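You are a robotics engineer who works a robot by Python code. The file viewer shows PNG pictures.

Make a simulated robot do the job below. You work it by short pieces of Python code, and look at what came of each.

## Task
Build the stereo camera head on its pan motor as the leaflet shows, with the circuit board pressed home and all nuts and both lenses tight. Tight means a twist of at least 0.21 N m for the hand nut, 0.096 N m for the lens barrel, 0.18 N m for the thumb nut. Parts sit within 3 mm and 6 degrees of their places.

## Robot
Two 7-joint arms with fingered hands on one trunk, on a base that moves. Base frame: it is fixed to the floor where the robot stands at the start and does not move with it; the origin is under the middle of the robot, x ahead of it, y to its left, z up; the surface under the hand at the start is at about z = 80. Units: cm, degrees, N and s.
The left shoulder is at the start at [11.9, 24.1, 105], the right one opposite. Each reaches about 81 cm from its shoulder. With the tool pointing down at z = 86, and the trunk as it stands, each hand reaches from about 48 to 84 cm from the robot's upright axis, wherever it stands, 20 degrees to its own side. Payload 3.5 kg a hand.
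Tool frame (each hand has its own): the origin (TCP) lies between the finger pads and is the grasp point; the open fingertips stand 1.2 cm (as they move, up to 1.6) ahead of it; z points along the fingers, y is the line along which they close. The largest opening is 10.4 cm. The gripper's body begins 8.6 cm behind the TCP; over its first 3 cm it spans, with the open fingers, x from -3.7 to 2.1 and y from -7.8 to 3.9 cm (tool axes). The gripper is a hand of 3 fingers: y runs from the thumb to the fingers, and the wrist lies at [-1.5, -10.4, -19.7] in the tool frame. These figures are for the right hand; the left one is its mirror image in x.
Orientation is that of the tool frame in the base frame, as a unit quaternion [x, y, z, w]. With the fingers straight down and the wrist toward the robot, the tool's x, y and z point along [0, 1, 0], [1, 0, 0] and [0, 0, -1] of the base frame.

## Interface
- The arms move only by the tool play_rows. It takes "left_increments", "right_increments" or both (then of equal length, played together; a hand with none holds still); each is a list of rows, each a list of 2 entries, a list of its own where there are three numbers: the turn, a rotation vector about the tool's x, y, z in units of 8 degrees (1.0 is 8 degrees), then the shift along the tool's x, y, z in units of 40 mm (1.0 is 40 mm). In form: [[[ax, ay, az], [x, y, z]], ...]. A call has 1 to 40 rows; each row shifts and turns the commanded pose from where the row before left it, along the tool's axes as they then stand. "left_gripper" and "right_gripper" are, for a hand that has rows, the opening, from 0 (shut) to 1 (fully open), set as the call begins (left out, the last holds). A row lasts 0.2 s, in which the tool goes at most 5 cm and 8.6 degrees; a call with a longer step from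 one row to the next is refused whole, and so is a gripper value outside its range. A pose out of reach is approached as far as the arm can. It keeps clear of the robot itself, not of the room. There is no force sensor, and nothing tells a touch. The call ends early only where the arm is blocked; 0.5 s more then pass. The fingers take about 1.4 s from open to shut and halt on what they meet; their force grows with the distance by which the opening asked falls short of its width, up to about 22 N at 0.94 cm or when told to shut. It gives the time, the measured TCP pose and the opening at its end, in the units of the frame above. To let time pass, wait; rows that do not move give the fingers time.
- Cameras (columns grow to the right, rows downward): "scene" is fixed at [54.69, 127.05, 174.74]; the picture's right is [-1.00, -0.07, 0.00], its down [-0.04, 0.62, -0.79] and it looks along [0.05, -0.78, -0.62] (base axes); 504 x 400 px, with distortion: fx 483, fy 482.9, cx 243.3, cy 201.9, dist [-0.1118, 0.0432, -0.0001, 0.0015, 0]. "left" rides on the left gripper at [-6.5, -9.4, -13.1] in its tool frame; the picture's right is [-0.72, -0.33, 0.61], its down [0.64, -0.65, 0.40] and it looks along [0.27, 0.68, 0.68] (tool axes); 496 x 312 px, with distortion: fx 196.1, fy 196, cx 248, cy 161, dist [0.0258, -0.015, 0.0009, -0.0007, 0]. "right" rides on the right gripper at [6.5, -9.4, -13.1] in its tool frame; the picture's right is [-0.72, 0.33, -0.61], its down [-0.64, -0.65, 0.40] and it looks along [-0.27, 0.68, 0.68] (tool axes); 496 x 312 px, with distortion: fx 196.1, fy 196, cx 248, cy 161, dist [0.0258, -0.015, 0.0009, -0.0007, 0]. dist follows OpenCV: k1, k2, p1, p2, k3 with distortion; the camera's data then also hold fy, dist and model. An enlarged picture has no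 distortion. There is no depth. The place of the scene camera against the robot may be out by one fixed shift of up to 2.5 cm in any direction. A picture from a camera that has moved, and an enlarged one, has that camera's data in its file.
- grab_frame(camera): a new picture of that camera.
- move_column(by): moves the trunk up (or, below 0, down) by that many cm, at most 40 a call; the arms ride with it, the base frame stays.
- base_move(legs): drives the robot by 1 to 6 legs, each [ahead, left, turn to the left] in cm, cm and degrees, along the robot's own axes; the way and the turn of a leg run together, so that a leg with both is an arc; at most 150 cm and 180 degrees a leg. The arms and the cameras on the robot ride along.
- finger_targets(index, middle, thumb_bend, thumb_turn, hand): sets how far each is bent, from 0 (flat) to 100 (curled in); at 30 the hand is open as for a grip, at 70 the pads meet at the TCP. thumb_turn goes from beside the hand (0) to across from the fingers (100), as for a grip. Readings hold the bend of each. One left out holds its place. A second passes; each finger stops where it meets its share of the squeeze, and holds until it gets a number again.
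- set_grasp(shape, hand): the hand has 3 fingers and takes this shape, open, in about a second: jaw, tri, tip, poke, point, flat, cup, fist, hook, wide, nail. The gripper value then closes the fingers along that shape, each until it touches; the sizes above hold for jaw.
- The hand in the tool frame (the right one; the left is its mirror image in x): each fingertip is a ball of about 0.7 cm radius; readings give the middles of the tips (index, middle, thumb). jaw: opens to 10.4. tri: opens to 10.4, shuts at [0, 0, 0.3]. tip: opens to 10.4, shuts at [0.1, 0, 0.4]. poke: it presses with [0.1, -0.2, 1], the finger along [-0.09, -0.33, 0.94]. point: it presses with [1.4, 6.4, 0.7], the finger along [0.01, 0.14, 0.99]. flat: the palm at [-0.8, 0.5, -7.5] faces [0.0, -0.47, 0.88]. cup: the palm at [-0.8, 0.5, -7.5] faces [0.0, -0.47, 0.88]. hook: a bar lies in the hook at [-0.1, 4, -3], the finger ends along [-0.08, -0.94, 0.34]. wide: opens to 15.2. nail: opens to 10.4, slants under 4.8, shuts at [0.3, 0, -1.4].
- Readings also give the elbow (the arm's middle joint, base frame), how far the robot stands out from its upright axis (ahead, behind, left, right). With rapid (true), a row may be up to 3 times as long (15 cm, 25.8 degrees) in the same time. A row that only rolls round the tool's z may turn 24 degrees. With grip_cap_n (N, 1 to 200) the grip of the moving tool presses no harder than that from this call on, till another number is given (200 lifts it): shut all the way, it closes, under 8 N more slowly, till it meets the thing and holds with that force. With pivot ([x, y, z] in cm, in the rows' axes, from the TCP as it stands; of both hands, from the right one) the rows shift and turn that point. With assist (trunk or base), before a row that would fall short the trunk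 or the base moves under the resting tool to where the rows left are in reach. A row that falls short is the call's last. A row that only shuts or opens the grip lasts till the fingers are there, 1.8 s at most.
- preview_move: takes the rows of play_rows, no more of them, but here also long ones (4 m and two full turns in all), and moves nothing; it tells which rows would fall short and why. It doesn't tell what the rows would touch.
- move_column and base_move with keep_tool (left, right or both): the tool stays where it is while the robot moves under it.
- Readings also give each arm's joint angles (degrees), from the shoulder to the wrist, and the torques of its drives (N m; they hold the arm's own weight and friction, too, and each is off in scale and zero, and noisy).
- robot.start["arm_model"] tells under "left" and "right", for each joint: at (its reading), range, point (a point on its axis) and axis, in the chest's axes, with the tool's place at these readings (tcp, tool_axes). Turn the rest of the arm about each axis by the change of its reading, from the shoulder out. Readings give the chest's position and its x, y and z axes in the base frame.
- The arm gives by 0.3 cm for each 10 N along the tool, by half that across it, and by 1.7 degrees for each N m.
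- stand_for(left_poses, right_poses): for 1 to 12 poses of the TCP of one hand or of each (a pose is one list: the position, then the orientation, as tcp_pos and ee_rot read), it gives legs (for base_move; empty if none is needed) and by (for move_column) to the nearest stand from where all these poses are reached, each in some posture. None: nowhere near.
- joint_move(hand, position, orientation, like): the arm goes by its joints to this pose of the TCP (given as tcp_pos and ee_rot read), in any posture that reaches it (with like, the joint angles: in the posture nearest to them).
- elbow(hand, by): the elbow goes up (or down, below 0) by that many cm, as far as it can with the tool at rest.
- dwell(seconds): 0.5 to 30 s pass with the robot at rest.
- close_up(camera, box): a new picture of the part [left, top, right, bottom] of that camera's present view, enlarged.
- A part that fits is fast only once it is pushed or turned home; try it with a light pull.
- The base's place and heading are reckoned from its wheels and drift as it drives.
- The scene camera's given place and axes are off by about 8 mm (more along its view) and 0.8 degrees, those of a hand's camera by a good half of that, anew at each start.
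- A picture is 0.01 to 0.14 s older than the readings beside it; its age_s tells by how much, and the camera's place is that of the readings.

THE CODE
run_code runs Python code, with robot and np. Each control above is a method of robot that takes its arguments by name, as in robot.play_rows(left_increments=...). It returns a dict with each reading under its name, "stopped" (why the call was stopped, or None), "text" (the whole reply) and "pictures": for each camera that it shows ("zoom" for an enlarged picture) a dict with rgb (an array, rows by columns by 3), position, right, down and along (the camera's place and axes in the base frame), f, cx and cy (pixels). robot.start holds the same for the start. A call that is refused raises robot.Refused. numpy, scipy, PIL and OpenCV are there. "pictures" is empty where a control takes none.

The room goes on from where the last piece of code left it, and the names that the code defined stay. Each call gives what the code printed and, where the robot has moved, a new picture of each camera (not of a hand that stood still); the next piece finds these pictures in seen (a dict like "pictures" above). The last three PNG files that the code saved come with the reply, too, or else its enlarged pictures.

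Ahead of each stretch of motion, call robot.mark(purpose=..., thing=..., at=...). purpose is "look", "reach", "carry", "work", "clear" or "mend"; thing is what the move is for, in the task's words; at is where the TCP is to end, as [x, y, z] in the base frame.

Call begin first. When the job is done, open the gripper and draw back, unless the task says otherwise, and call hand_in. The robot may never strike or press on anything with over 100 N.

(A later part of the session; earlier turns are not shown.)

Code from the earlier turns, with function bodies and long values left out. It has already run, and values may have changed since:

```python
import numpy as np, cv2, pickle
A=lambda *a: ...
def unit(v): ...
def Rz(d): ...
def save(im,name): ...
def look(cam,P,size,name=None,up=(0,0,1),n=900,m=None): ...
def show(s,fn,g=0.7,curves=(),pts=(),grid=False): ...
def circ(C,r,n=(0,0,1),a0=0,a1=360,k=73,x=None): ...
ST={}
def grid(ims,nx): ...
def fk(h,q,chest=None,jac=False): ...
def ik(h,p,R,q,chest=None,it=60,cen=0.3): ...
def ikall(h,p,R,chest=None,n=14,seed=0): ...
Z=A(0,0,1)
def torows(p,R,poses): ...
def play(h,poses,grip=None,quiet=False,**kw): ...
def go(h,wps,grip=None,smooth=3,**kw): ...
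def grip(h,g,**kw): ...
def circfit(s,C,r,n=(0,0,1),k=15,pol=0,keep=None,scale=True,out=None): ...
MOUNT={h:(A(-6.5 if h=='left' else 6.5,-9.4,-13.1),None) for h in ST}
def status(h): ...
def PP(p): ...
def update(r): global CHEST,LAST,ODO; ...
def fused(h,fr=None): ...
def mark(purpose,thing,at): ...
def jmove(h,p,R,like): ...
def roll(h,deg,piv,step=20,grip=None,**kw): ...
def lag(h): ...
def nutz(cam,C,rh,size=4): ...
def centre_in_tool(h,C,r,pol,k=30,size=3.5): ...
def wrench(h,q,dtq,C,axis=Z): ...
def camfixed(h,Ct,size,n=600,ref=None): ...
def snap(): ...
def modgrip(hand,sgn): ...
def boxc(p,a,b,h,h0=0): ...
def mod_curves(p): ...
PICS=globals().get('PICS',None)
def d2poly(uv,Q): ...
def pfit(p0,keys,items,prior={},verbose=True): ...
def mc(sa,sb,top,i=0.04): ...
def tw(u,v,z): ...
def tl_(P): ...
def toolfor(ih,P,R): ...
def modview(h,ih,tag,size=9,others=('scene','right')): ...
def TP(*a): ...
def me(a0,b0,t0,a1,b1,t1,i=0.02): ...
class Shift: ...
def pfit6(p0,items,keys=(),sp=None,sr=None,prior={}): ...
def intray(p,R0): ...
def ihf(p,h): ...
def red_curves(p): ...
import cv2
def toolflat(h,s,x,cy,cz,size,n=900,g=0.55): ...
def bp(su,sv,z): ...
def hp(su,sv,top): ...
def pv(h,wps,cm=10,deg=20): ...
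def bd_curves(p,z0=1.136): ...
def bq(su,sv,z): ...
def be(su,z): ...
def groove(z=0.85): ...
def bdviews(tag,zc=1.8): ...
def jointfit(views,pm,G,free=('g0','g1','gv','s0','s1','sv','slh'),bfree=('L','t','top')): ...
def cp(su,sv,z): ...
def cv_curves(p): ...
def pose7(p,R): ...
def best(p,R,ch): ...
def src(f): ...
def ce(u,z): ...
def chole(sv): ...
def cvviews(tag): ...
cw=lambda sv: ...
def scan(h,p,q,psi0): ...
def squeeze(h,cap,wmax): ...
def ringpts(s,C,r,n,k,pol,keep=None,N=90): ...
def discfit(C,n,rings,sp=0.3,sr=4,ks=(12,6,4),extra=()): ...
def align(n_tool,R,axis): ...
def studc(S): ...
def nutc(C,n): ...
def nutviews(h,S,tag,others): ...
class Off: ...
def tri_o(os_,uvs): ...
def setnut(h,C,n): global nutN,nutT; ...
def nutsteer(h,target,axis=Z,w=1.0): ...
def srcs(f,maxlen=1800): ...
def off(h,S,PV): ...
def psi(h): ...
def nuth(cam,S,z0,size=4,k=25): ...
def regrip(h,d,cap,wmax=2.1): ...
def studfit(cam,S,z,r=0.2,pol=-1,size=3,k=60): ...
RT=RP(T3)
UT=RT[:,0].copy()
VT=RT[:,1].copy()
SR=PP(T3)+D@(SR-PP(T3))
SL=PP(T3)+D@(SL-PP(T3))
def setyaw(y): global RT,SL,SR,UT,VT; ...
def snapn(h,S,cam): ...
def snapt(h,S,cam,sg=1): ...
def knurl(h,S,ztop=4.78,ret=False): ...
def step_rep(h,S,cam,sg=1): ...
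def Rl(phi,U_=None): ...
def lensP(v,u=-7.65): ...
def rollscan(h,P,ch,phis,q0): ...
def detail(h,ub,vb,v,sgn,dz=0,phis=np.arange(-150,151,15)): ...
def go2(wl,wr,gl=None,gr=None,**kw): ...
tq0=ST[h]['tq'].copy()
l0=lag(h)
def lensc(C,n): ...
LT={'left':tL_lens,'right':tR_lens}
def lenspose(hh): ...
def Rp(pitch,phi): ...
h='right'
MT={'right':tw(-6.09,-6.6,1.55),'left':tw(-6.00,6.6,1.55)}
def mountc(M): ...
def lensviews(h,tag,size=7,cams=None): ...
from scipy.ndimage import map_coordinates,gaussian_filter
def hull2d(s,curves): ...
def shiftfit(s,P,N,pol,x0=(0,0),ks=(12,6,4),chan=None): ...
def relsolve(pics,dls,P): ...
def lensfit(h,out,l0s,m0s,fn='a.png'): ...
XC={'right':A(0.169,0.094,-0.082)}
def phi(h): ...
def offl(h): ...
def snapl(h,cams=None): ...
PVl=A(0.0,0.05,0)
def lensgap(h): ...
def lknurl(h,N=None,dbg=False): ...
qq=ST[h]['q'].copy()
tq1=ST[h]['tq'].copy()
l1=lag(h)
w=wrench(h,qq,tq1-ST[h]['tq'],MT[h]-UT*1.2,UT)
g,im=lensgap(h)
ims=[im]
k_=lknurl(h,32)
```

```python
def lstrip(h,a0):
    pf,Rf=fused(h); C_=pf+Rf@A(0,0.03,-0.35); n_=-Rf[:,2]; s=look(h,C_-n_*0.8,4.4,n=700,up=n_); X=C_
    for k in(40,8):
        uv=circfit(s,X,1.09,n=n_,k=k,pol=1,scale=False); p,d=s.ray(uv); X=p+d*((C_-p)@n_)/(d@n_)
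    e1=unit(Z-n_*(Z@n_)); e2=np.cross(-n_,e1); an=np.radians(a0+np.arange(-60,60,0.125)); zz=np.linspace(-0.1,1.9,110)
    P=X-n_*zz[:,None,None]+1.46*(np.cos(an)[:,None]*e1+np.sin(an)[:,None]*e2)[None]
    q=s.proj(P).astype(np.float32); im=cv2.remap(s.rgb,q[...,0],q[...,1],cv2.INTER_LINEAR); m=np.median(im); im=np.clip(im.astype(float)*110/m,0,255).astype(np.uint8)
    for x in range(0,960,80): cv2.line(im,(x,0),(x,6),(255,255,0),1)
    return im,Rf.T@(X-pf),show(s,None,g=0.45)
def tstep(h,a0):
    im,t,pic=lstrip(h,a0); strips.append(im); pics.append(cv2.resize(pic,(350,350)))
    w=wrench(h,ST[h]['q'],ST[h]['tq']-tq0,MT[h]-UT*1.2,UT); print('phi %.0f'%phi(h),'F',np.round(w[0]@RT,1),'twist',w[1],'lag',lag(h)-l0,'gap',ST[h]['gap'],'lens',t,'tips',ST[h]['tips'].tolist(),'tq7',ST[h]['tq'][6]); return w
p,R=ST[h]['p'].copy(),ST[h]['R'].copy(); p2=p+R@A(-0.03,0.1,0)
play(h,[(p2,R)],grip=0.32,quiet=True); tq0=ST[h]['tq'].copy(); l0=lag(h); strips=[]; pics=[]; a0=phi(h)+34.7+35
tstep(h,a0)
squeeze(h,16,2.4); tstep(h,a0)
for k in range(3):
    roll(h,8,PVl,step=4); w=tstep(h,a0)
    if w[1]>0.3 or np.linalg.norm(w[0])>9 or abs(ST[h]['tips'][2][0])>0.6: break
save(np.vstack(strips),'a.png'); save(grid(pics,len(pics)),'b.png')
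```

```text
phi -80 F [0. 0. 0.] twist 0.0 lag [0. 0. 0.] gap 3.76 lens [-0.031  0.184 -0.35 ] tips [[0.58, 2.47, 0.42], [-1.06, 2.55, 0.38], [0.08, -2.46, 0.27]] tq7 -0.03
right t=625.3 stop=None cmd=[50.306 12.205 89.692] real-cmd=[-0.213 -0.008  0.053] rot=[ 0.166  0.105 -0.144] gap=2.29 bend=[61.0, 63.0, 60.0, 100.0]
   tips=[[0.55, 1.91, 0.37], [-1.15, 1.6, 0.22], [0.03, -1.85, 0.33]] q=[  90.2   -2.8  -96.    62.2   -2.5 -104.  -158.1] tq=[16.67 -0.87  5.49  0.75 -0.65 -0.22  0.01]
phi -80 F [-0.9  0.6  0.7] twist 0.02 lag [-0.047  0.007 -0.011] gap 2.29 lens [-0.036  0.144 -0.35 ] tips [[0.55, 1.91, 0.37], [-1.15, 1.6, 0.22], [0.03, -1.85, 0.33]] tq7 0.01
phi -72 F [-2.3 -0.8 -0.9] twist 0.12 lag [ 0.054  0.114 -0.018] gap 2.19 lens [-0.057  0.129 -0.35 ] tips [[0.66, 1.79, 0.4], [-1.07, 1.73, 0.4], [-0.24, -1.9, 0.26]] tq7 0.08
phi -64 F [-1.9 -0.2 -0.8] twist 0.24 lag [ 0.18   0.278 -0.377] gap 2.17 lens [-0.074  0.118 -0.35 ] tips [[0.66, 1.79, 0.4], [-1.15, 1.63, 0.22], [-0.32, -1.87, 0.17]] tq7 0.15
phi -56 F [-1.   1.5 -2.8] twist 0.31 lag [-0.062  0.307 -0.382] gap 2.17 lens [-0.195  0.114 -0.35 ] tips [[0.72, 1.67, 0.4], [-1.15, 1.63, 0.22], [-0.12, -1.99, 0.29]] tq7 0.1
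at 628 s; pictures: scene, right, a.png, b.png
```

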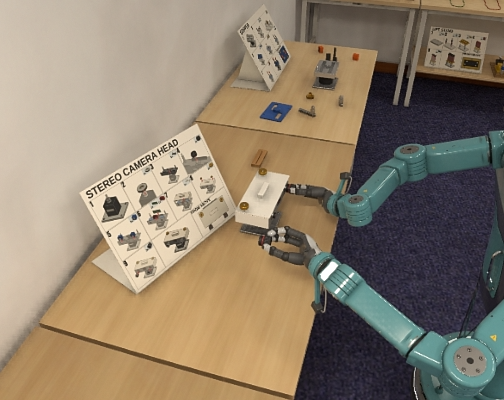

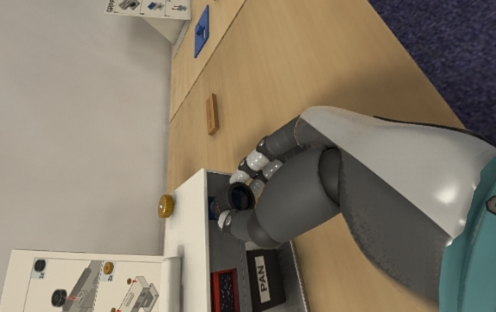

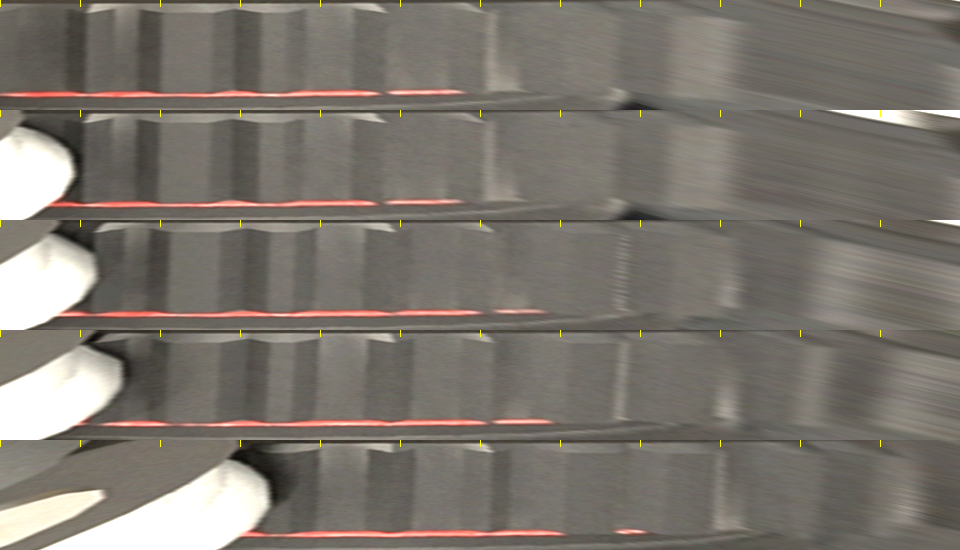

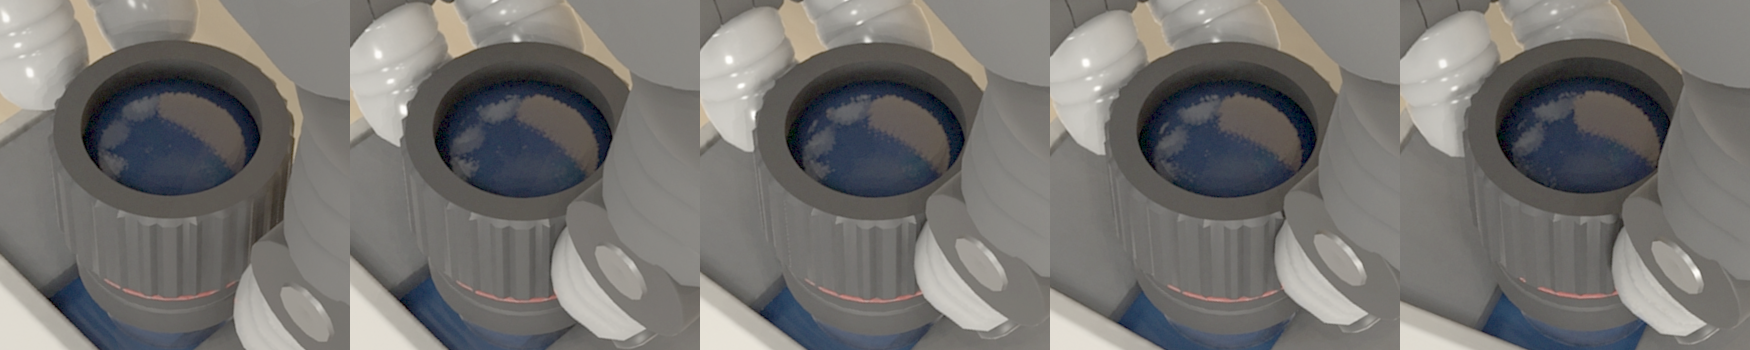

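```python
qq=ST[h]['q'].copy(); tq1=ST[h]['tq'].copy(); l1=lag(h)
pw=tw(-10,-24,5)
mark('clear','lens barrel',pw)
grip(h,0.44); w=wrench(h,qq,tq1-ST[h]['tq'],MT[h]-UT*1.2,UT); print(w[0]@RT,w[1:],l1-lag(h)); g,im=lensgap(h)
p,R=ST[h]['p'].copy(),ST[h]['R'].copy()
wr=[(p-UT*4.2,R,1.5,8.3),(tw(-13,-14,3),Rl(-5),3,8.3),(pw,Rl(50),3,8.3)]
pv(h,wr); go(h,wr)
h='left'
pt=MT[h]-UT*(2.42+2.4)-Rl(-80)@A(LT[h][0],LT[h][1],0)+A(0.1,0.15,0)
wl=[(tw(-11.5,14,3.5),Rl(-82),3,6),(pt,Rl(-80),2,6)]
pv(h,wl); mark('carry','lens barrel',pt); go(h,wl)
out=lensviews('left','lnL2',8)
```

```text
right t=629.2 stop=None cmd=[50.304 12.197 89.711] real-cmd=[-0.204 -0.041  0.139] rot=[ 0.236 -0.004 -0.213] gap=4.45 bend=[52.0, 52.0, 54.0, 100.0]
   tips=[[0.53, 2.99, 0.4], [-1.09, 3.1, 0.42], [0.07, -3.06, 0.28]] q=[  88.3    0.9  -84.1   69.4    1.7 -100.7 -146.3] tq=[16.71 -0.44  5.89  1.09 -0.56 -0.11 -0.07]
[-0.723  0.852 -3.4  ] (0.34, 0.08) [ 0.024  0.11  -0.465]
   red ring u -0.458  collar u 0.580  apart 1.038
7 every row is in reach
right fingertips at the last pose, as now bent (base frame): [[44.9, -2.0, 90.8], [45.1, -0.9, 92.1], [43.8, -6.1, 95.2]]
right t=633.5 stop=None cmd=[44.063 -4.207 93.145] real-cmd=[-0.168 -0.026  0.082] rot=[ 0.266 -0.28  -0.141] gap=4.46 bend=[52.0, 52.0, 54.0, 100.0]
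   tips=[[0.53, 2.99, 0.4], [-1.09, 3.1, 0.42], [0.07, -3.06, 0.28]] q=[  54.3   40.1  -23.6  106.6   49.6  -54.1 -117.4] tq=[12.23  4.63  6.22  2.4  -0.04  0.67  0.03]
3 every row is in reach
left fingertips at the last pose, as now bent (base frame): [[50.3, 24.5, 88.7], [50.3, 24.5, 90.5], [51.1, 28.2, 90.0]]
left t=635.8 stop=None cmd=[50.623 25.793 89.646] real-cmd=[-0.418 -0.037  0.056] rot=[ 0.165 -0.097 -0.091] gap=2.52 bend=[62.0, 64.0, 59.0, 100.0]
   tips=[[-0.58, 1.75, 0.3], [1.1, 1.49, 0.31], [-0.02, -2.04, 0.16]] q=[ 110.8   32.9 -119.6  100.1  145.5   33.9 -146.2] tq=[13.25 -0.93  5.48  0.08 -0.59  0.78 -0.19]
lens rear - mount [-2.736  0.03   0.058] axis [ 1.    -0.002  0.001]
at 636 s; pictures: scene, right, left, a.png, b.png, c.png
```

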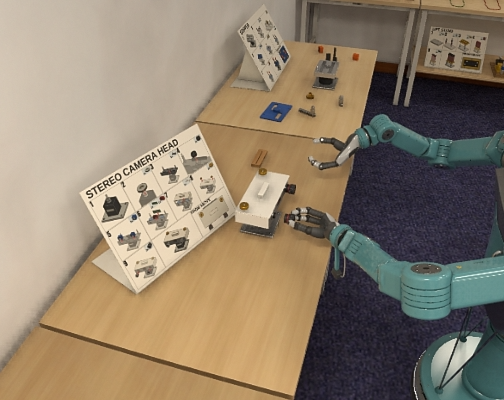

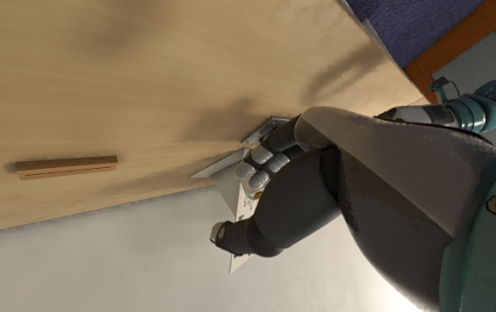

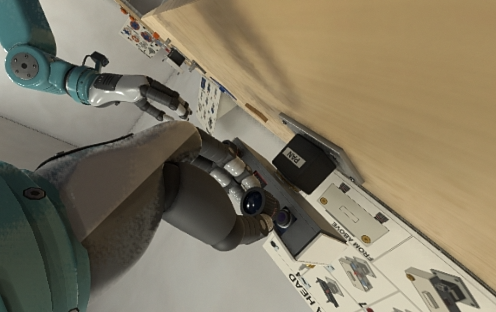

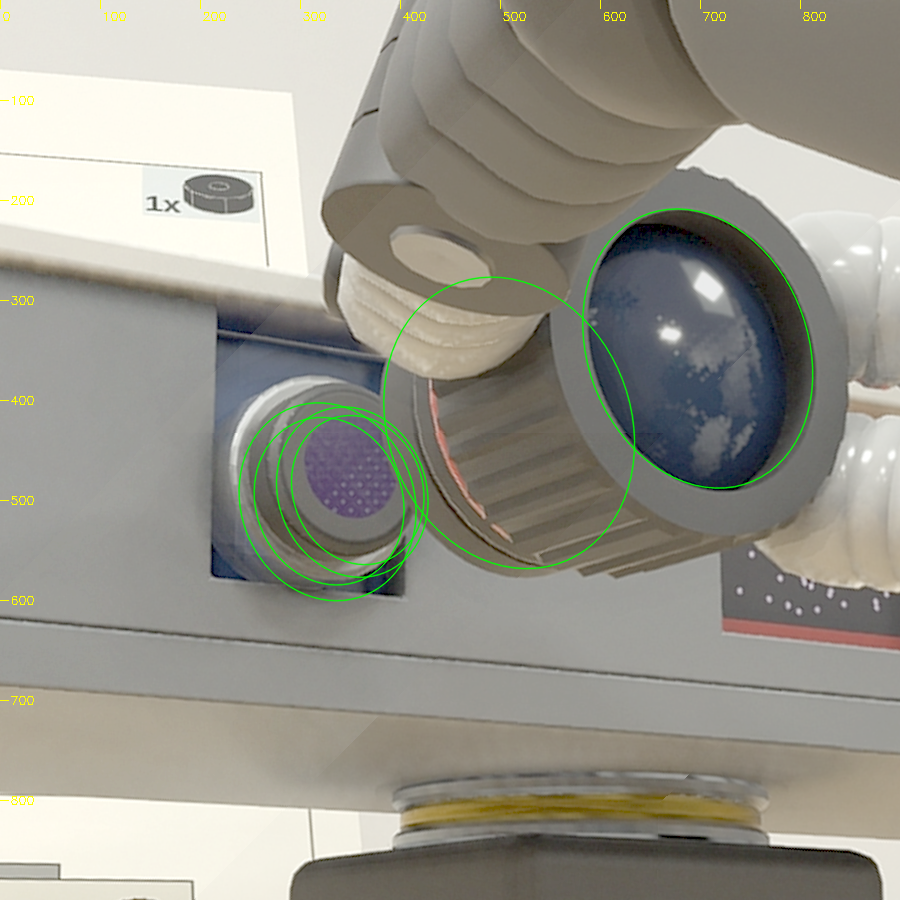

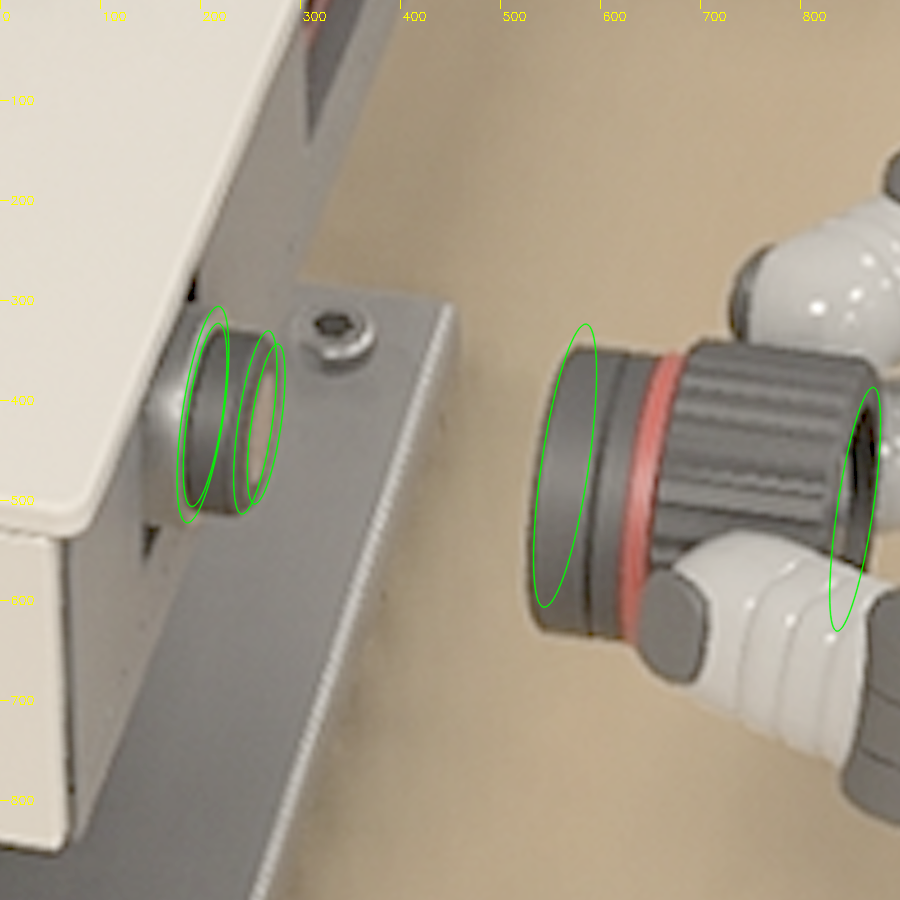

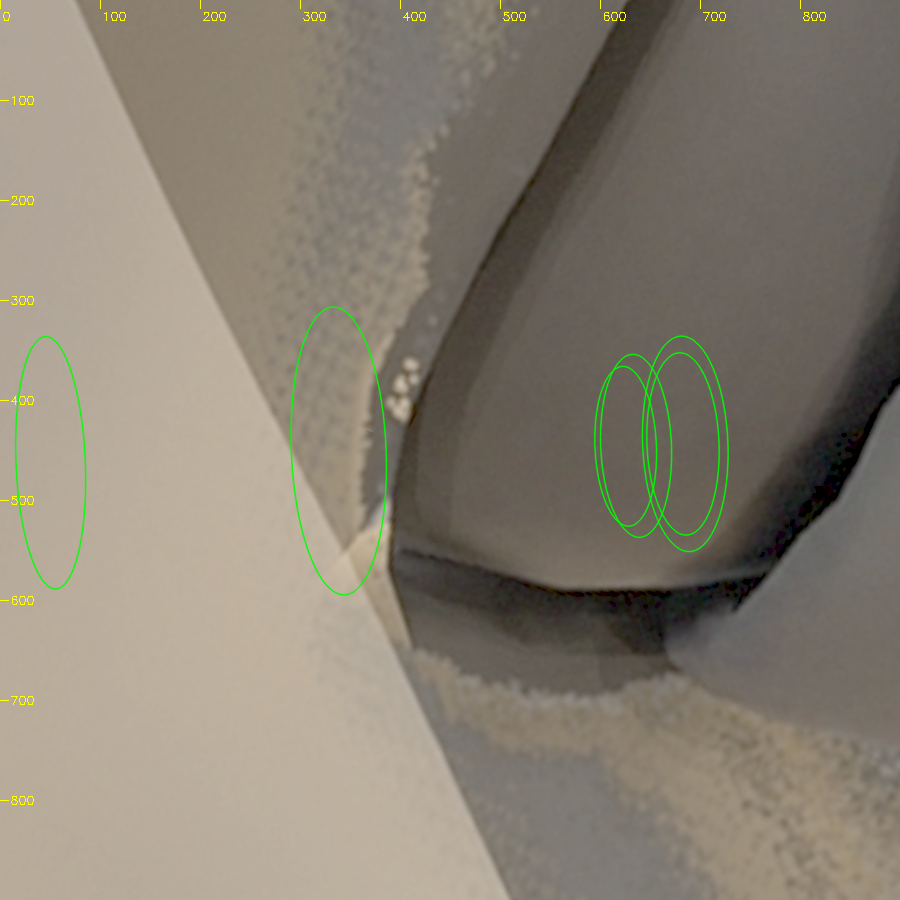

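```python
dl,dm=lensfit('left',out[:2],[(0,7),(-6,24)],[(-8,-22),(-4,0)])
C_,n_=lenspose(h); x,res=relsolve(out[:2],[a-b for a,b in zip(dl,dm)],MT[h]); print(x,res,(C_-n_*2.63-MT[h])@RT+x)
p,R=ST[h]['p'].copy(),ST[h]['R'].copy(); pe=p+UT*2.9
ps=[(pe,R)]+[(pe,R@Rz(a)) for a in np.arange(14,176,14.5)]
r=robot.preview_move(left_increments=torows(p,R,ps)); print(r['text'][:1200])
print({k:v for k,v in LAST.items() if 'allow' in k or 'elbow' in k})
q=ST[h]['q'].copy()
for p_,R_ in ps:
    q,e,m=ik(h,p_,R_,q); print(np.round(q).astype(int),round(e,2),int(m))
print([ (np.round(q).astype(int),int(m)) for q,m in ikall(h,p,R)])
```

```text
left lens [-4.3  7.7] 1.4 0.34 mount [-10.7 -21.7] 1.5 0.39
scene lens [-11.6  21. ] 0.7 0.85 mount [-4.6  3.5] -0.8 0.77
[ 0.075 -0.094 -0.275] [-1.9  1.4  1.4 -1.8] [-2.661 -0.064 -0.216]
left hand would fall short: row 4, 5, 6, 7, 8, 9, 10, 11, 12, 13 (row 4: joint 3, 5 at its end (1 is at the shoulder); short by 0.1 cm and 14.0 degrees; another posture of the arm reaches the last pose; with assist the robot looks for a place from which the rows are in reach)
left fingertips at the last pose, as now bent (base frame): [[53.9, 27.2, 90.4], [53.9, 27.0, 88.7], [52.9, 23.5, 89.5]]
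{'left_elbow': [25.52, 64.21, 106.0], 'right_elbow': [-0.35, -13.09, 87.88], "left joints allow a turn about the tool's z of": [20.0, -290.0]}
[ 112   29 -122   91  139   31 -136] 0.0 24
[ 124   21 -137   92  152   31 -142] 0.0 9
[ 133   11 -146   93  164   29 -150] 1.09 0
[ 142    0 -146   96  164   28 -153] 14.98 0
[ 154  -15 -146  103  164   26 -145] 26.47 0
[ 162  -22 -146  103  164   18 -138] 29.3 0
[ 166  -22 -146   97  163    5 -131] 29.56 0
[ 125    0 -131   81   55  -62  -92] 0.0 15
[ 109    4 -110   76   37  -83 -115] 0.0 27
[ 106    1 -110   72   30  -90 -126] 0.0 23
[ 104   -3 -113   68   26  -95 -135] 0.0 20
[ 102   -5 -117   64   21  -98 -144] 0.0 16
[ 101   -7 -122   60   15 -101 -153] 0.0 14
[(array([ 92,  37, -93,  99, -21, -25,   3]), 44), (array([ 67,  32, -59,  99,  14, -23, -55]), 44), (array([ 55,  23, -41,  99,  31, -29, -86]), 44), (array([  45,    7,  -21,   99, -141,   41,   65]), 22)]
at 636 s; pictures: scene, a.png, b.png
```

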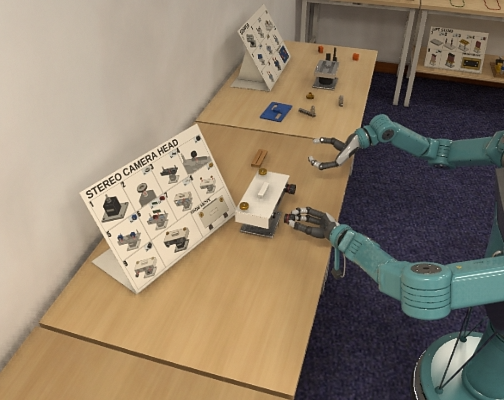

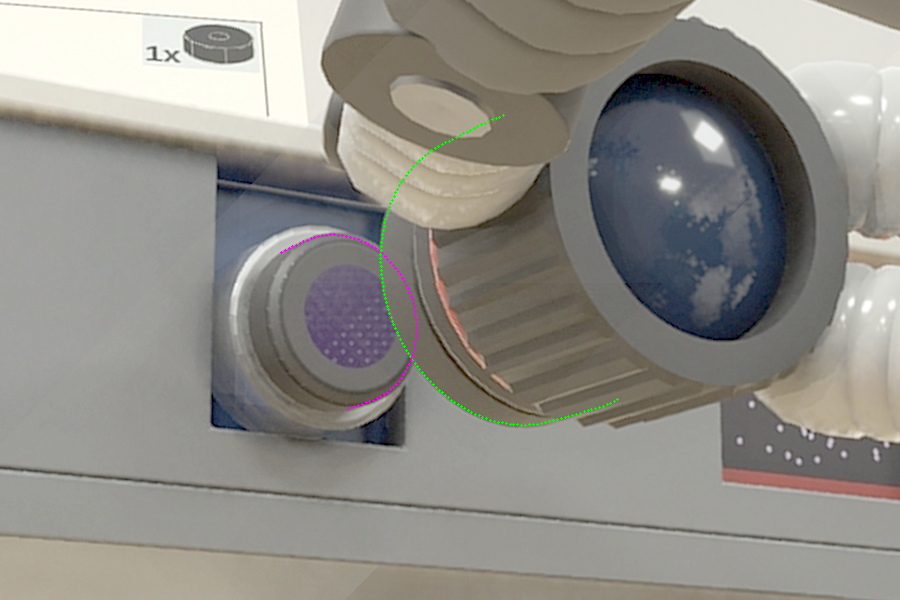

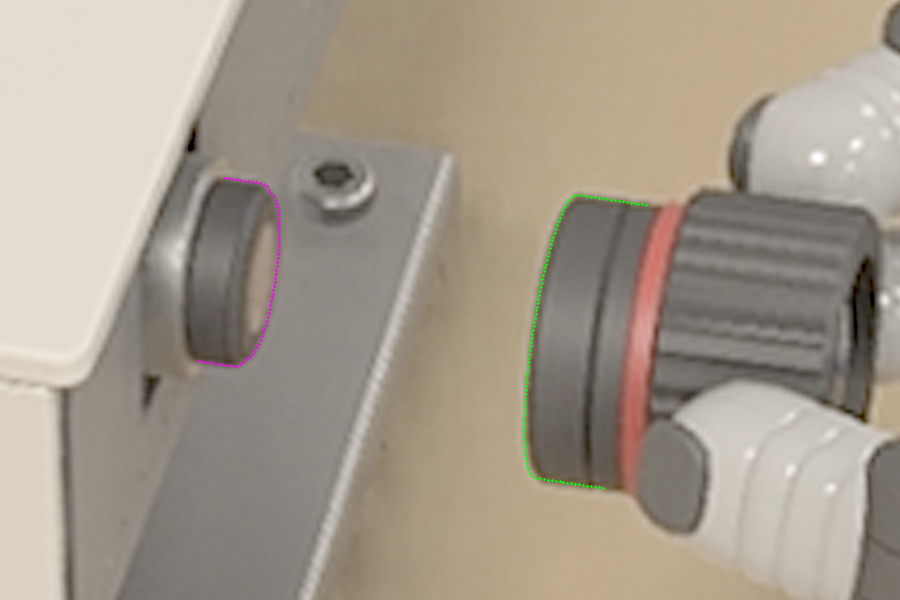

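```python
XC['left']=x.copy()
def jcheck(h,q0,q1,n=9,pr=True):
    out_=[]
    for t in np.linspace(0,1,n):
        p_,R_,J,Pj=fk(h,A(q0)+(A(q1)-A(q0))*t,jac=True)
        row=[tl_(p_+R_@A(0,0,2.4)).ravel(),tl_(p_+R_@MOUNT[h][0]).ravel(),tl_(Pj[5]).ravel(),tl_(Pj[3]).ravel()]; out_.append(row)
        if pr: print(round(t,2),'lens',np.round(row[0],1),'cam',np.round(row[1],1),'wrist',np.round(row[2]),'elbow',np.round(row[3]))
    return np.array(out_)
q0=ST[h]['q'].copy()
for seed in ([55,23,-41,99,31,-29,-86],[45,7,-21,99,39,-41,-115],[67,32,-59,99,14,-23,-55]):
    q1,e,m=ik(h,p,R,A(*seed),cen=0.0); print(np.round(q1),e,m); jcheck(h,q0,q1,7)
```

```text
[ 55.  23. -41.  99.  31. -29. -86.] 4.246306874674459e-06 44.913894289532465
0.0 lens [-8.7  6.5  1.6] cam [-24.2  16.9  -3.1] wrist [-31.  17.   5.] elbow [-44.  38.  18.]
0.17 lens [-12.8  -2.7   3.8] cam [-24.8  10.8  -2.7] wrist [-31.  13.   5.] elbow [-44.  37.  14.]
0.33 lens [-16.2  -7.9   5.9] cam [-25.4   7.2  -1.7] wrist [-32.  11.   6.] elbow [-44.  36.  10.]
0.5 lens [-17.5  -9.6   7.1] cam [-25.3   6.1  -0.9] wrist [-32.  10.   6.] elbow [-45.  35.   6.]
0.67 lens [-16.   -8.    6.9] cam [-24.6   7.5  -0.6] wrist [-31.  11.   7.] elbow [-46.  34.   3.]
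0.83 lens [-12.3  -2.7   5.1] cam [-23.8  11.3  -1.3] wrist [-31.  13.   6.] elbow [-49.  34.  -1.]
1.0 lens [-8.4  6.7  1.5] cam [-23.9  17.1  -3.3] wrist [-30.  17.   5.] elbow [-51.  33.  -4.]
[  45.    7.  -20.   99.   39.  -41. -115.] 4.177260856371945e-06 30.228074379319253
0.0 lens [-8.7  6.5  1.6] cam [-24.2  16.9  -3.1] wrist [-31.  17.   5.] elbow [-44.  38.  18.]
0.17 lens [-14.1  -6.    5. ] cam [-25.1   8.2  -1.8] wrist [-32.  11.   6.] elbow [-43.  35.  13.]
0.33 lens [-18.8 -12.8   9.2] cam [-25.9   2.8   0.6] wrist [-33.   7.   7.] elbow [-43.  33.   9.]
0.5 lens [-20.2 -14.6  12.6] cam [-25.7   1.1   3. ] wrist [-33.   6.   9.] elbow [-44.  31.   4.]
0.67 lens [-17.6 -12.   13.5] cam [-24.3   3.3   3.8] wrist [-32.   8.  10.] elbow [-46.  29.  -0.]
0.83 lens [-12.5  -4.9  10.3] cam [-22.9   8.9   1.9] wrist [-31.  11.   8.] elbow [-50.  27.  -5.]
1.0 lens [-8.4  6.7  1.5] cam [-23.9  17.1  -3.3] wrist [-30.  17.   5.] elbow [-54.  26.  -8.]
[ 66.  32. -59.  99.  14. -23. -55.] 9.558328493436097e-06 44.920813710742664
0.0 lens [-8.7  6.5  1.6] cam [-24.2  16.9  -3.1] wrist [-31.  17.   5.] elbow [-44.  38.  18.]
0.17 lens [-12.2  -0.9   3.3] cam [-24.6  12.4  -3. ] wrist [-31.  15.   5.] elbow [-44.  37.  15.]
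0.33 lens [-15.4  -5.2   4.1] cam [-25.2   9.9  -2.7] wrist [-31.  13.   5.] elbow [-44.  37.  12.]
0.5 lens [-16.6  -6.6   3.8] cam [-25.4   9.4  -2.6] wrist [-31.  13.   5.] elbow [-45.  37.   9.]
0.67 lens [-15.4  -5.2   2.8] cam [-25.   10.6  -2.7] wrist [-31.  14.   5.] elbow [-46.  37.   6.]
0.83 lens [-12.1  -0.9   1.9] cam [-24.3  13.3  -2.9] wrist [-31.  15.   5.] elbow [-47.  37.   3.]
1.0 lens [-8.4  6.7  1.5] cam [-23.9  17.1  -3.3] wrist [-30.  17.   5.] elbow [-49.  37.   1.]
at 636 s; pictures: none, as the robot has not moved
```

```python
p,R=ST[h]['p'].copy(),ST[h]['R'].copy(); e0=fused(h)[0]-p
pj=fused(h)[0]+VT*0.06+Z*0.2-UT*0.3
mark('carry','lens barrel',pj)
jmove(h,pj,R,[55,23,-41,99,31,-29,-86])
p,R=ST[h]['p'].copy(),ST[h]['R'].copy(); pe=p+UT*3.2
ps=[(pe,R)]+[(pe,R@Rz(a)) for a in np.arange(14,176,14.5)]
r=robot.preview_move(left_increments=torows(p,R,ps)); print(r['text'][:600])
out=lensviews('left','lnL3',8,cams=('left','scene'))
```

```text
Traceback (most recent call last):
  File "code256", line 4, in <module>
    jmove(h,pj,R,[55,23,-41,99,31,-29,-86])
    ~~~~~^^^^^^^^^^^^^^^^^^^^^^^^^^^^^^^^^^
  File "code55", line 25, in jmove
    E,t=TE; r=robot.joint_move(hand=h,position=[float(x) for x in E.T@(p-t)],orientation=Rot.from_matrix(E.T@R).as_quat().tolist(),like=[float(x) for x in like]); update(r)
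              ~~~~~~~~~~~~~~~~^^^^^^^^^^^^^^^^^^^^^^^^^^^^^^^^^^^^^^^^^^^^^^^^^^^^^^^^^^^^^^^^^^^^^^^^^^^^^^^^^^^^^^^^^^^^^^^^^^^^^^^^^^^^^^^^^^^^^^^^^^^^^^^^^^^
Refused: it found no way there; nothing moved
at 636 s; pictures: scene
```

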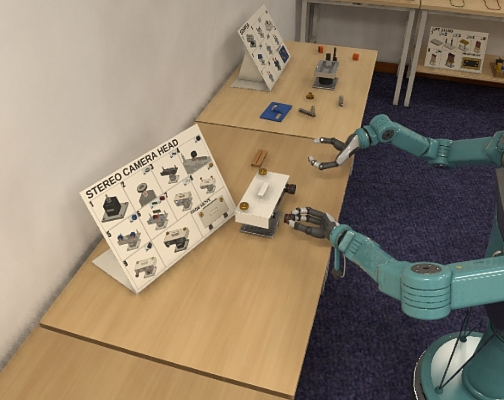

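```python
for seed in ([67,32,-59,99,14,-23,-55],[78,36,-75,99,-3,-22,-27],[92,37,-93,99,-21,-25,3]):
    q1,e,m=ik(h,pj,R,A(*seed),cen=0.0); o=jcheck(h,q0,q1,13,pr=False); print(np.round(q1),'swing',np.round(np.linalg.norm(o[:,0]-o[0,0],axis=1).max(),1),'lens mid',np.round(o[6,0],1),'min z lens',o[:,0,2].min().round(1),'cam',o[:,1,2].min().round(1))
# where would the tool be with the wrist straight, and how far is that from here?
for q5 in (145,110,80):
    qs=q0.copy(); qs[5]=0; qs[6]=q0[6]+(q0[4]-q5); qs[4]=q5; p_,R_=fk(h,qs); print(q5,np.round(tl_(p_),1),np.round(R_[:,2]@RT,2))
print(tl_(ST['right']['p']))
```

```text
[ 66.  33. -58. 101.  14. -25. -54.] swing 16.0 lens mid [-17.3  -6.8   3.6] min z lens 1.6 cam -3.2
[ 77.  37. -74. 101.  -3. -24. -27.] swing 14.3 lens mid [-17.2  -5.    0.9] min z lens -0.8 cam -3.7
[ 92.  38. -94. 101. -20. -26.   3.] swing 13.5 lens mid [-17.4  -3.   -2.5] min z lens -4.3 cam -4.4
145 [[-19.5   1.   -6.5]] [ 0.85 -0.38 -0.37]
110 [[-19.5   1.   -6.5]] [ 0.85 -0.38 -0.37]
80 [[-19.5   1.   -6.5]] [ 0.85 -0.38 -0.37]
[[-10. -24.   5.]]
at 636 s; pictures: none, as the robot has not moved
```

```python
ok=False
for seed in ([66,33,-58,101,14,-25,-54],[77,37,-74,101,-3,-24,-27]):
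    try:
        jmove(h,pj,R,seed); ok=True; break
    except robot.Refused as e: print(seed,e)
if ok:
    p,R=ST[h]['p'].copy(),ST[h]['R'].copy(); pe=p+UT*3.2
    ps=[(pe,R)]+[(pe,R@Rz(a)) for a in np.arange(14,176,14.5)]
    r=robot.preview_move(left_increments=torows(p,R,ps)); print(r['text'][:600])
    out=lensviews('left','lnL3',8,cams=('left','scene'))
```

```text
[66, 33, -58, 101, 14, -25, -54] it found no way there; nothing moved
left t=639.5 stop=None cmd=[49.927 25.885 89.902] real-cmd=[-0.135  0.052  0.057] rot=[ 0.113  0.05  -0.007] gap=2.51 bend=[62.0, 64.0, 59.0, 100.0]
   tips=[[-0.58, 1.75, 0.3], [1.1, 1.49, 0.31], [-0.01, -2.01, 0.21]] q=[ 76.8  36.9 -73.4 101.5  -1.4 -23.8 -29. ] tq=[12.79  0.72  6.1   2.89 -0.56  0.36 -0.2 ]
every row is in reach
left fingertips at the last pose, as now bent (base frame): [[53.8, 27.3, 90.6], [53.7, 27.1, 88.9], [52.8, 23.7, 89.8]]
lens rear - mount [-3.18   0.112  0.31 ] axis [ 1.    -0.    -0.001]
at 640 s; pictures: scene, left, a.png, b.png
```

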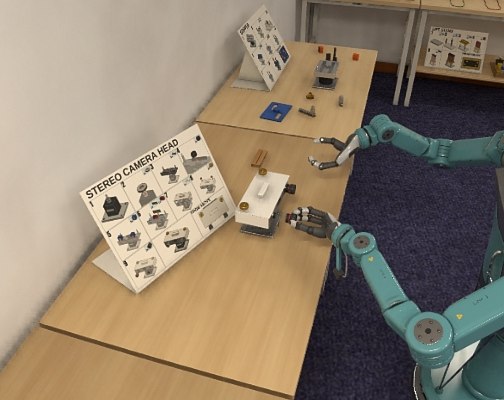

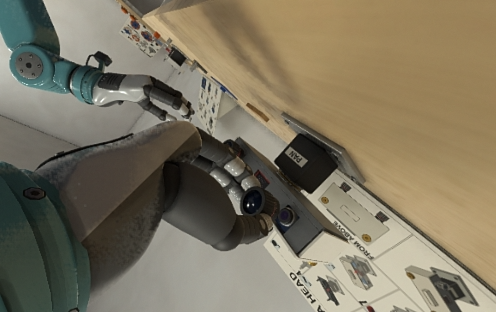

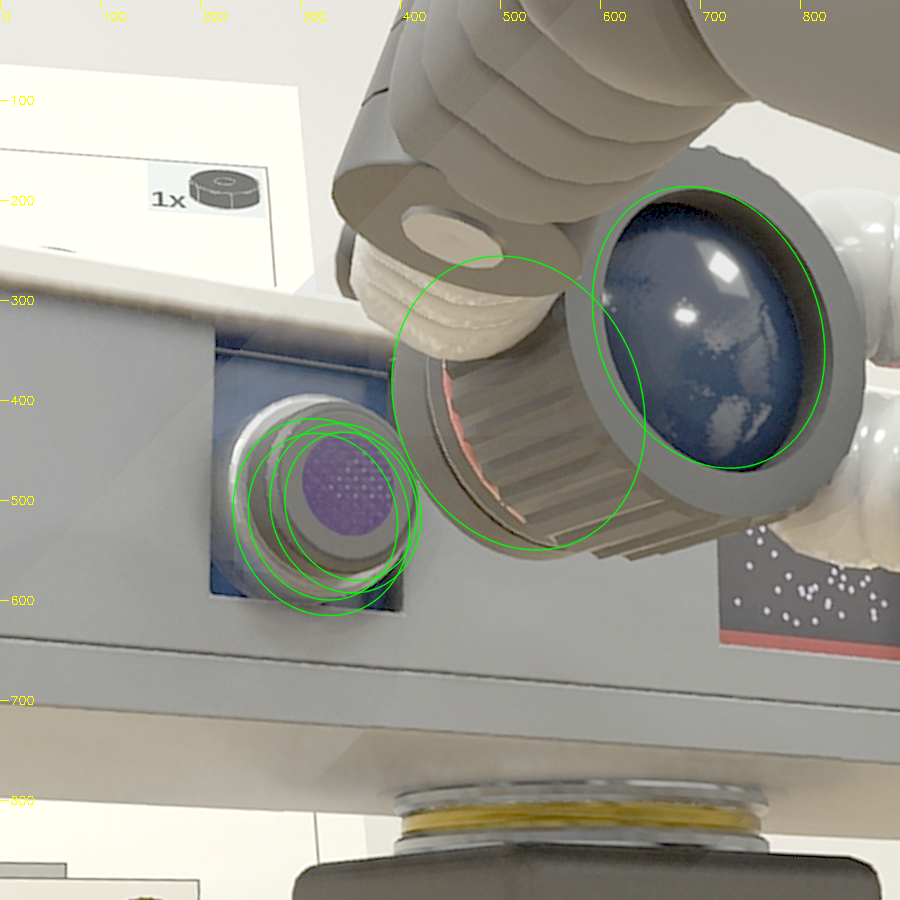

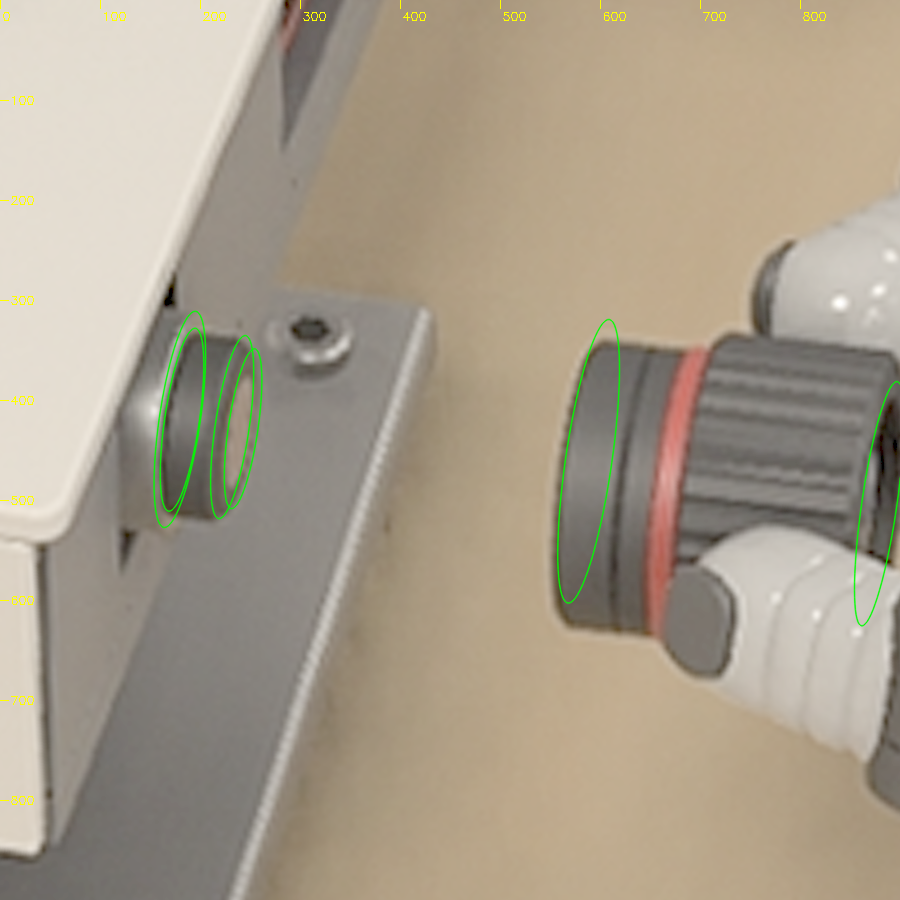

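```python
dl,dm=lensfit('left',out,[(-2,9),(-7,21)],[(-6,-21),(-4,3)])
C_,n_=lenspose(h); x,res=relsolve(out,[a-b for a,b in zip(dl,dm)],MT[h]); o=(C_-n_*2.63-MT[h])@RT+x; print(x,res,o); XC['left']=x.copy()
assert abs(o[1])<0.3 and abs(o[2])<0.3
p,R=ST[h]['p'].copy(),ST[h]['R'].copy(); d=-Z*o[2]-VT*o[1]; L_=-o[0]-0.45
mark('carry','lens barrel',p+d+UT*(L_+0.7))
play(h,[(p+d*min(1,(i+1)/3)+UT*L_*u_,R) for i,u_ in enumerate((0.15,0.42,0.68,0.86,0.96,1.0))])
C_,n_=lenspose(h); print((C_-n_*2.63-MT[h])@RT+x)
out=lensviews('left','lnL4',6,cams=('left','scene'))
```

```text
left lens [0.9 8.8] 1.7 0.35 mount [ -5.1 -20.4] 1.2 0.26
scene lens [-11.3  20.5] 0.3 0.79 mount [-4.   3.4] -0.7 0.69
[ 0.08  -0.093 -0.273] [-1.7  1.3  1.2 -1.5] [-3.1    0.019  0.037]
left t=641.2 stop=None cmd=[52.497 25.237 89.865] real-cmd=[-0.103 -0.003  0.093] rot=[ 0.093  0.052 -0.142] gap=2.39 bend=[62.0, 64.0, 60.0, 100.0]
   tips=[[-0.58, 1.75, 0.3], [1.1, 1.49, 0.31], [-0.1, -2.05, 0.3]] q=[ 79.2  34.1 -74.4  94.1   0.3 -19.5 -29.6] tq=[13.95  0.73  5.44  2.84 -0.51  0.31 -0.17]
[-0.405 -0.052  0.036]
lens rear - mount [-0.485  0.042  0.31 ] axis [ 1.    -0.002 -0.001]
at 641 s; pictures: scene, left, a.png, b.png
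```

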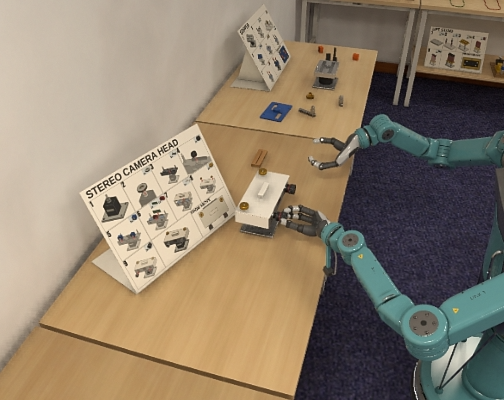

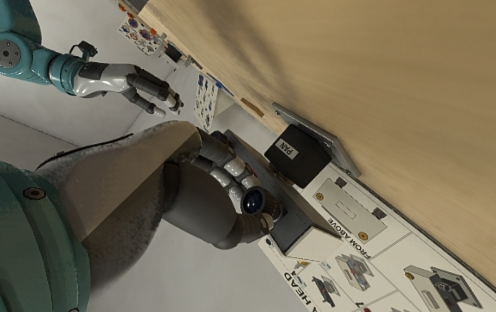

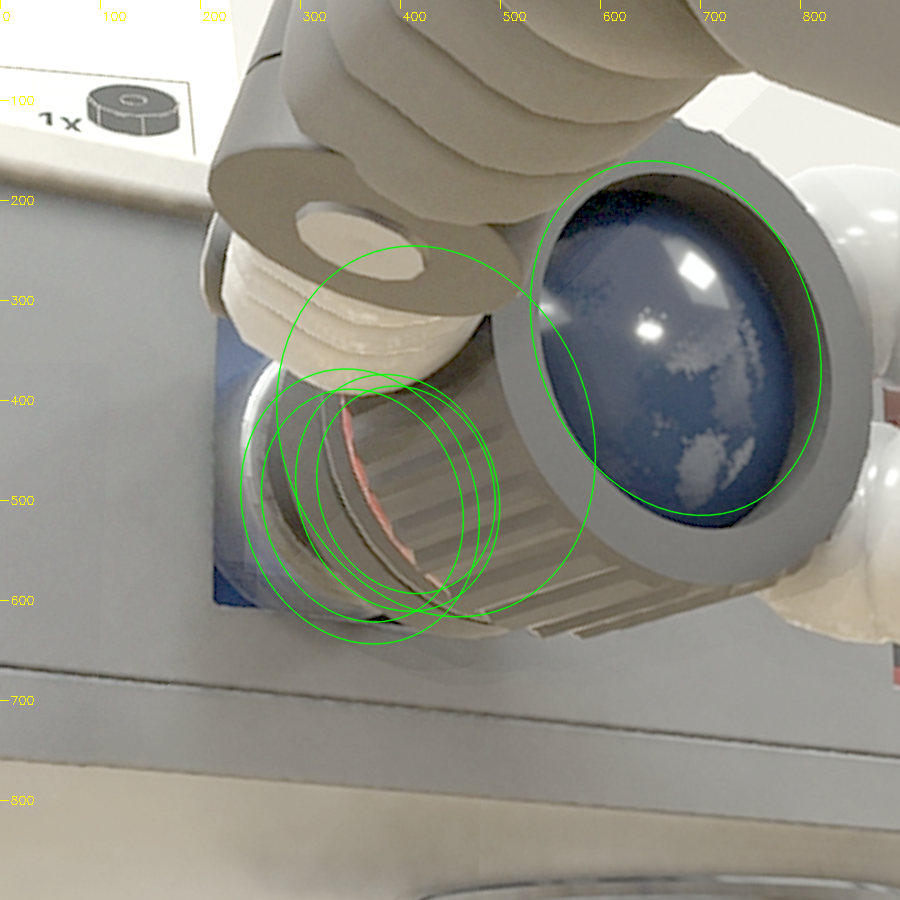

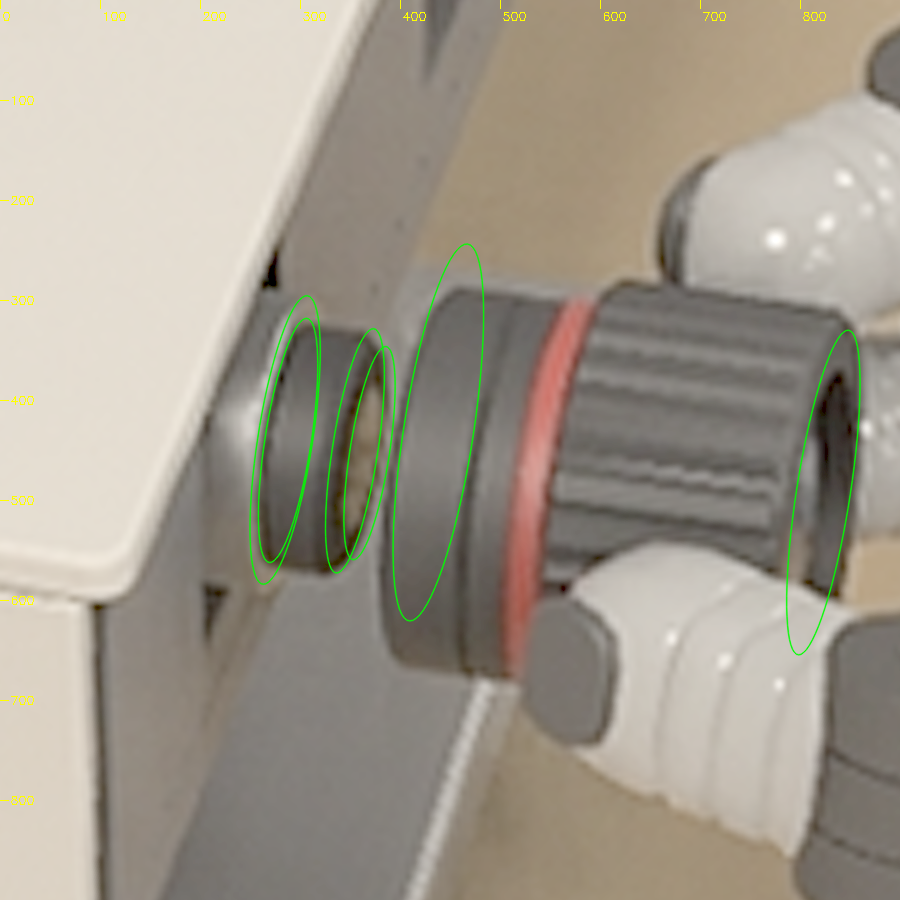

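```python
sA=PICS['lnL3l']; M=MT[h]
def onu(s,uv,du):
    p_,d_=s.ray(A(*uv)); return p_+d_*((M+UT*du-p_)@UT)/(d_@UT)
K=onu(sA,A(210.5,594)-dm[0],0.82); print((K-M)@RT)
sB,sS=out; mo=A(214.5,604)-sB.proj(K); print('mount shift own',mo)
dl2,dm2=lensfit('left',out,[(8,20),(-14,43)],[mo,dm[1]*8/6])
C_,n_=lenspose(h); x,res=relsolve(out,[dl2[0]-mo,dl2[1]-dm[1]*8/6],MT[h]); o=(C_-n_*2.63-MT[h])@RT+x; print(x,res,o)
```

```text
[ 0.82   1.013 -1.024]
mount shift own [ -0.838 -36.349]
left lens [ 4.  19.2] 2.7 0.25 mount [ -1.7 -29.7] -0.2 0.76
scene lens [-17.8  41.9] 0.5 0.98 mount [-7.1  3.2] -1.5 0.79
[ 0.087 -0.071 -0.378] [-3.1  2.2  2.5 -2.7] [-0.398 -0.029 -0.068]
at 641 s; pictures: a.png, b.png
```

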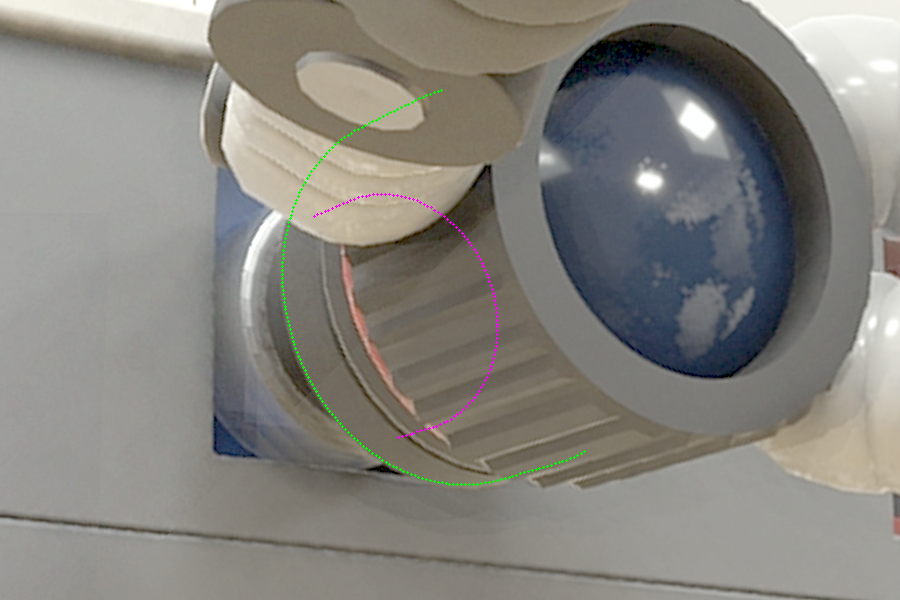

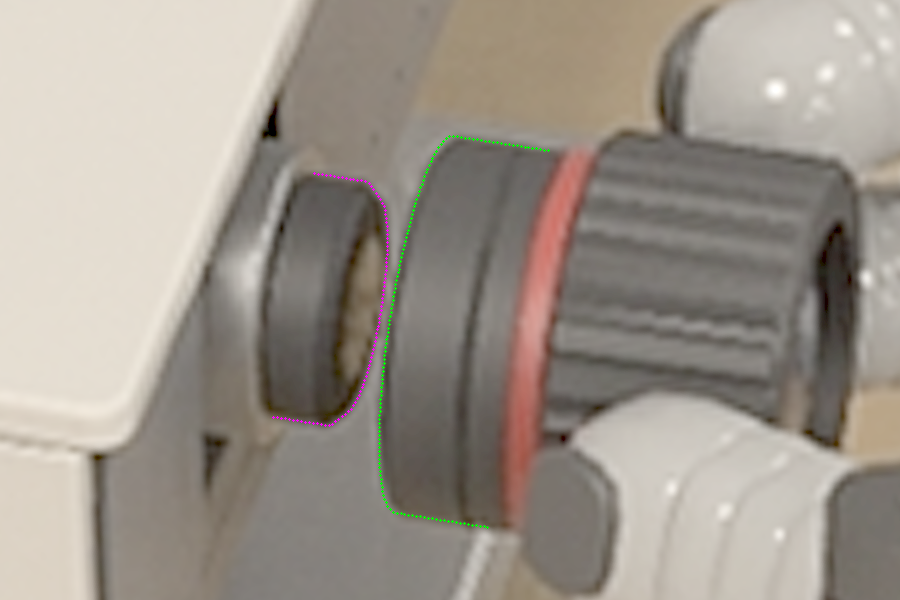

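```python
p,R=ST[h]['p'].copy(),ST[h]['R'].copy(); d=Z*0.08+VT*0.02; e0=fused(h)[0]-p; tqA=ST[h]['tq'].copy()
play(h,[(p+d+UT*u_,R) for u_ in (0.08,0.2,0.3,0.4,0.5,0.6,0.68)]); print((fused(h)[0]-ST[h]['p']-e0)@RT,wrench(h,ST[h]['q'],ST[h]['tq']-tqA,MT[h],UT)[0]@RT)
out=lensviews('left','lnL5',6,cams=('left','scene')); g,im=lensgap(h)
```

```text
left t=642.9 stop=None cmd=[53.162 25.095 89.945] real-cmd=[-0.174 -0.084  0.13 ] rot=[ 0.127  0.077 -0.121] gap=2.4 bend=[62.0, 64.0, 60.0, 100.0]
   tips=[[-0.58, 1.75, 0.3], [0.99, 1.58, 0.33], [0.05, -2.04, 0.36]] q=[ 80.   33.3 -74.8  92.3   0.9 -18.7 -29.7] tq=[13.58 -0.17  6.34  2.04 -0.7   0.38 -0.16]
[-0.05  -0.096  0.037] [ 5.954 -2.455 -0.4  ]
lens rear - mount [ 0.145 -0.033  0.425] axis [ 1.    -0.002 -0.002]
   red ring u -0.762  collar u 0.565  apart 1.327
at 643 s; pictures: scene, left, a.png, b.png
```

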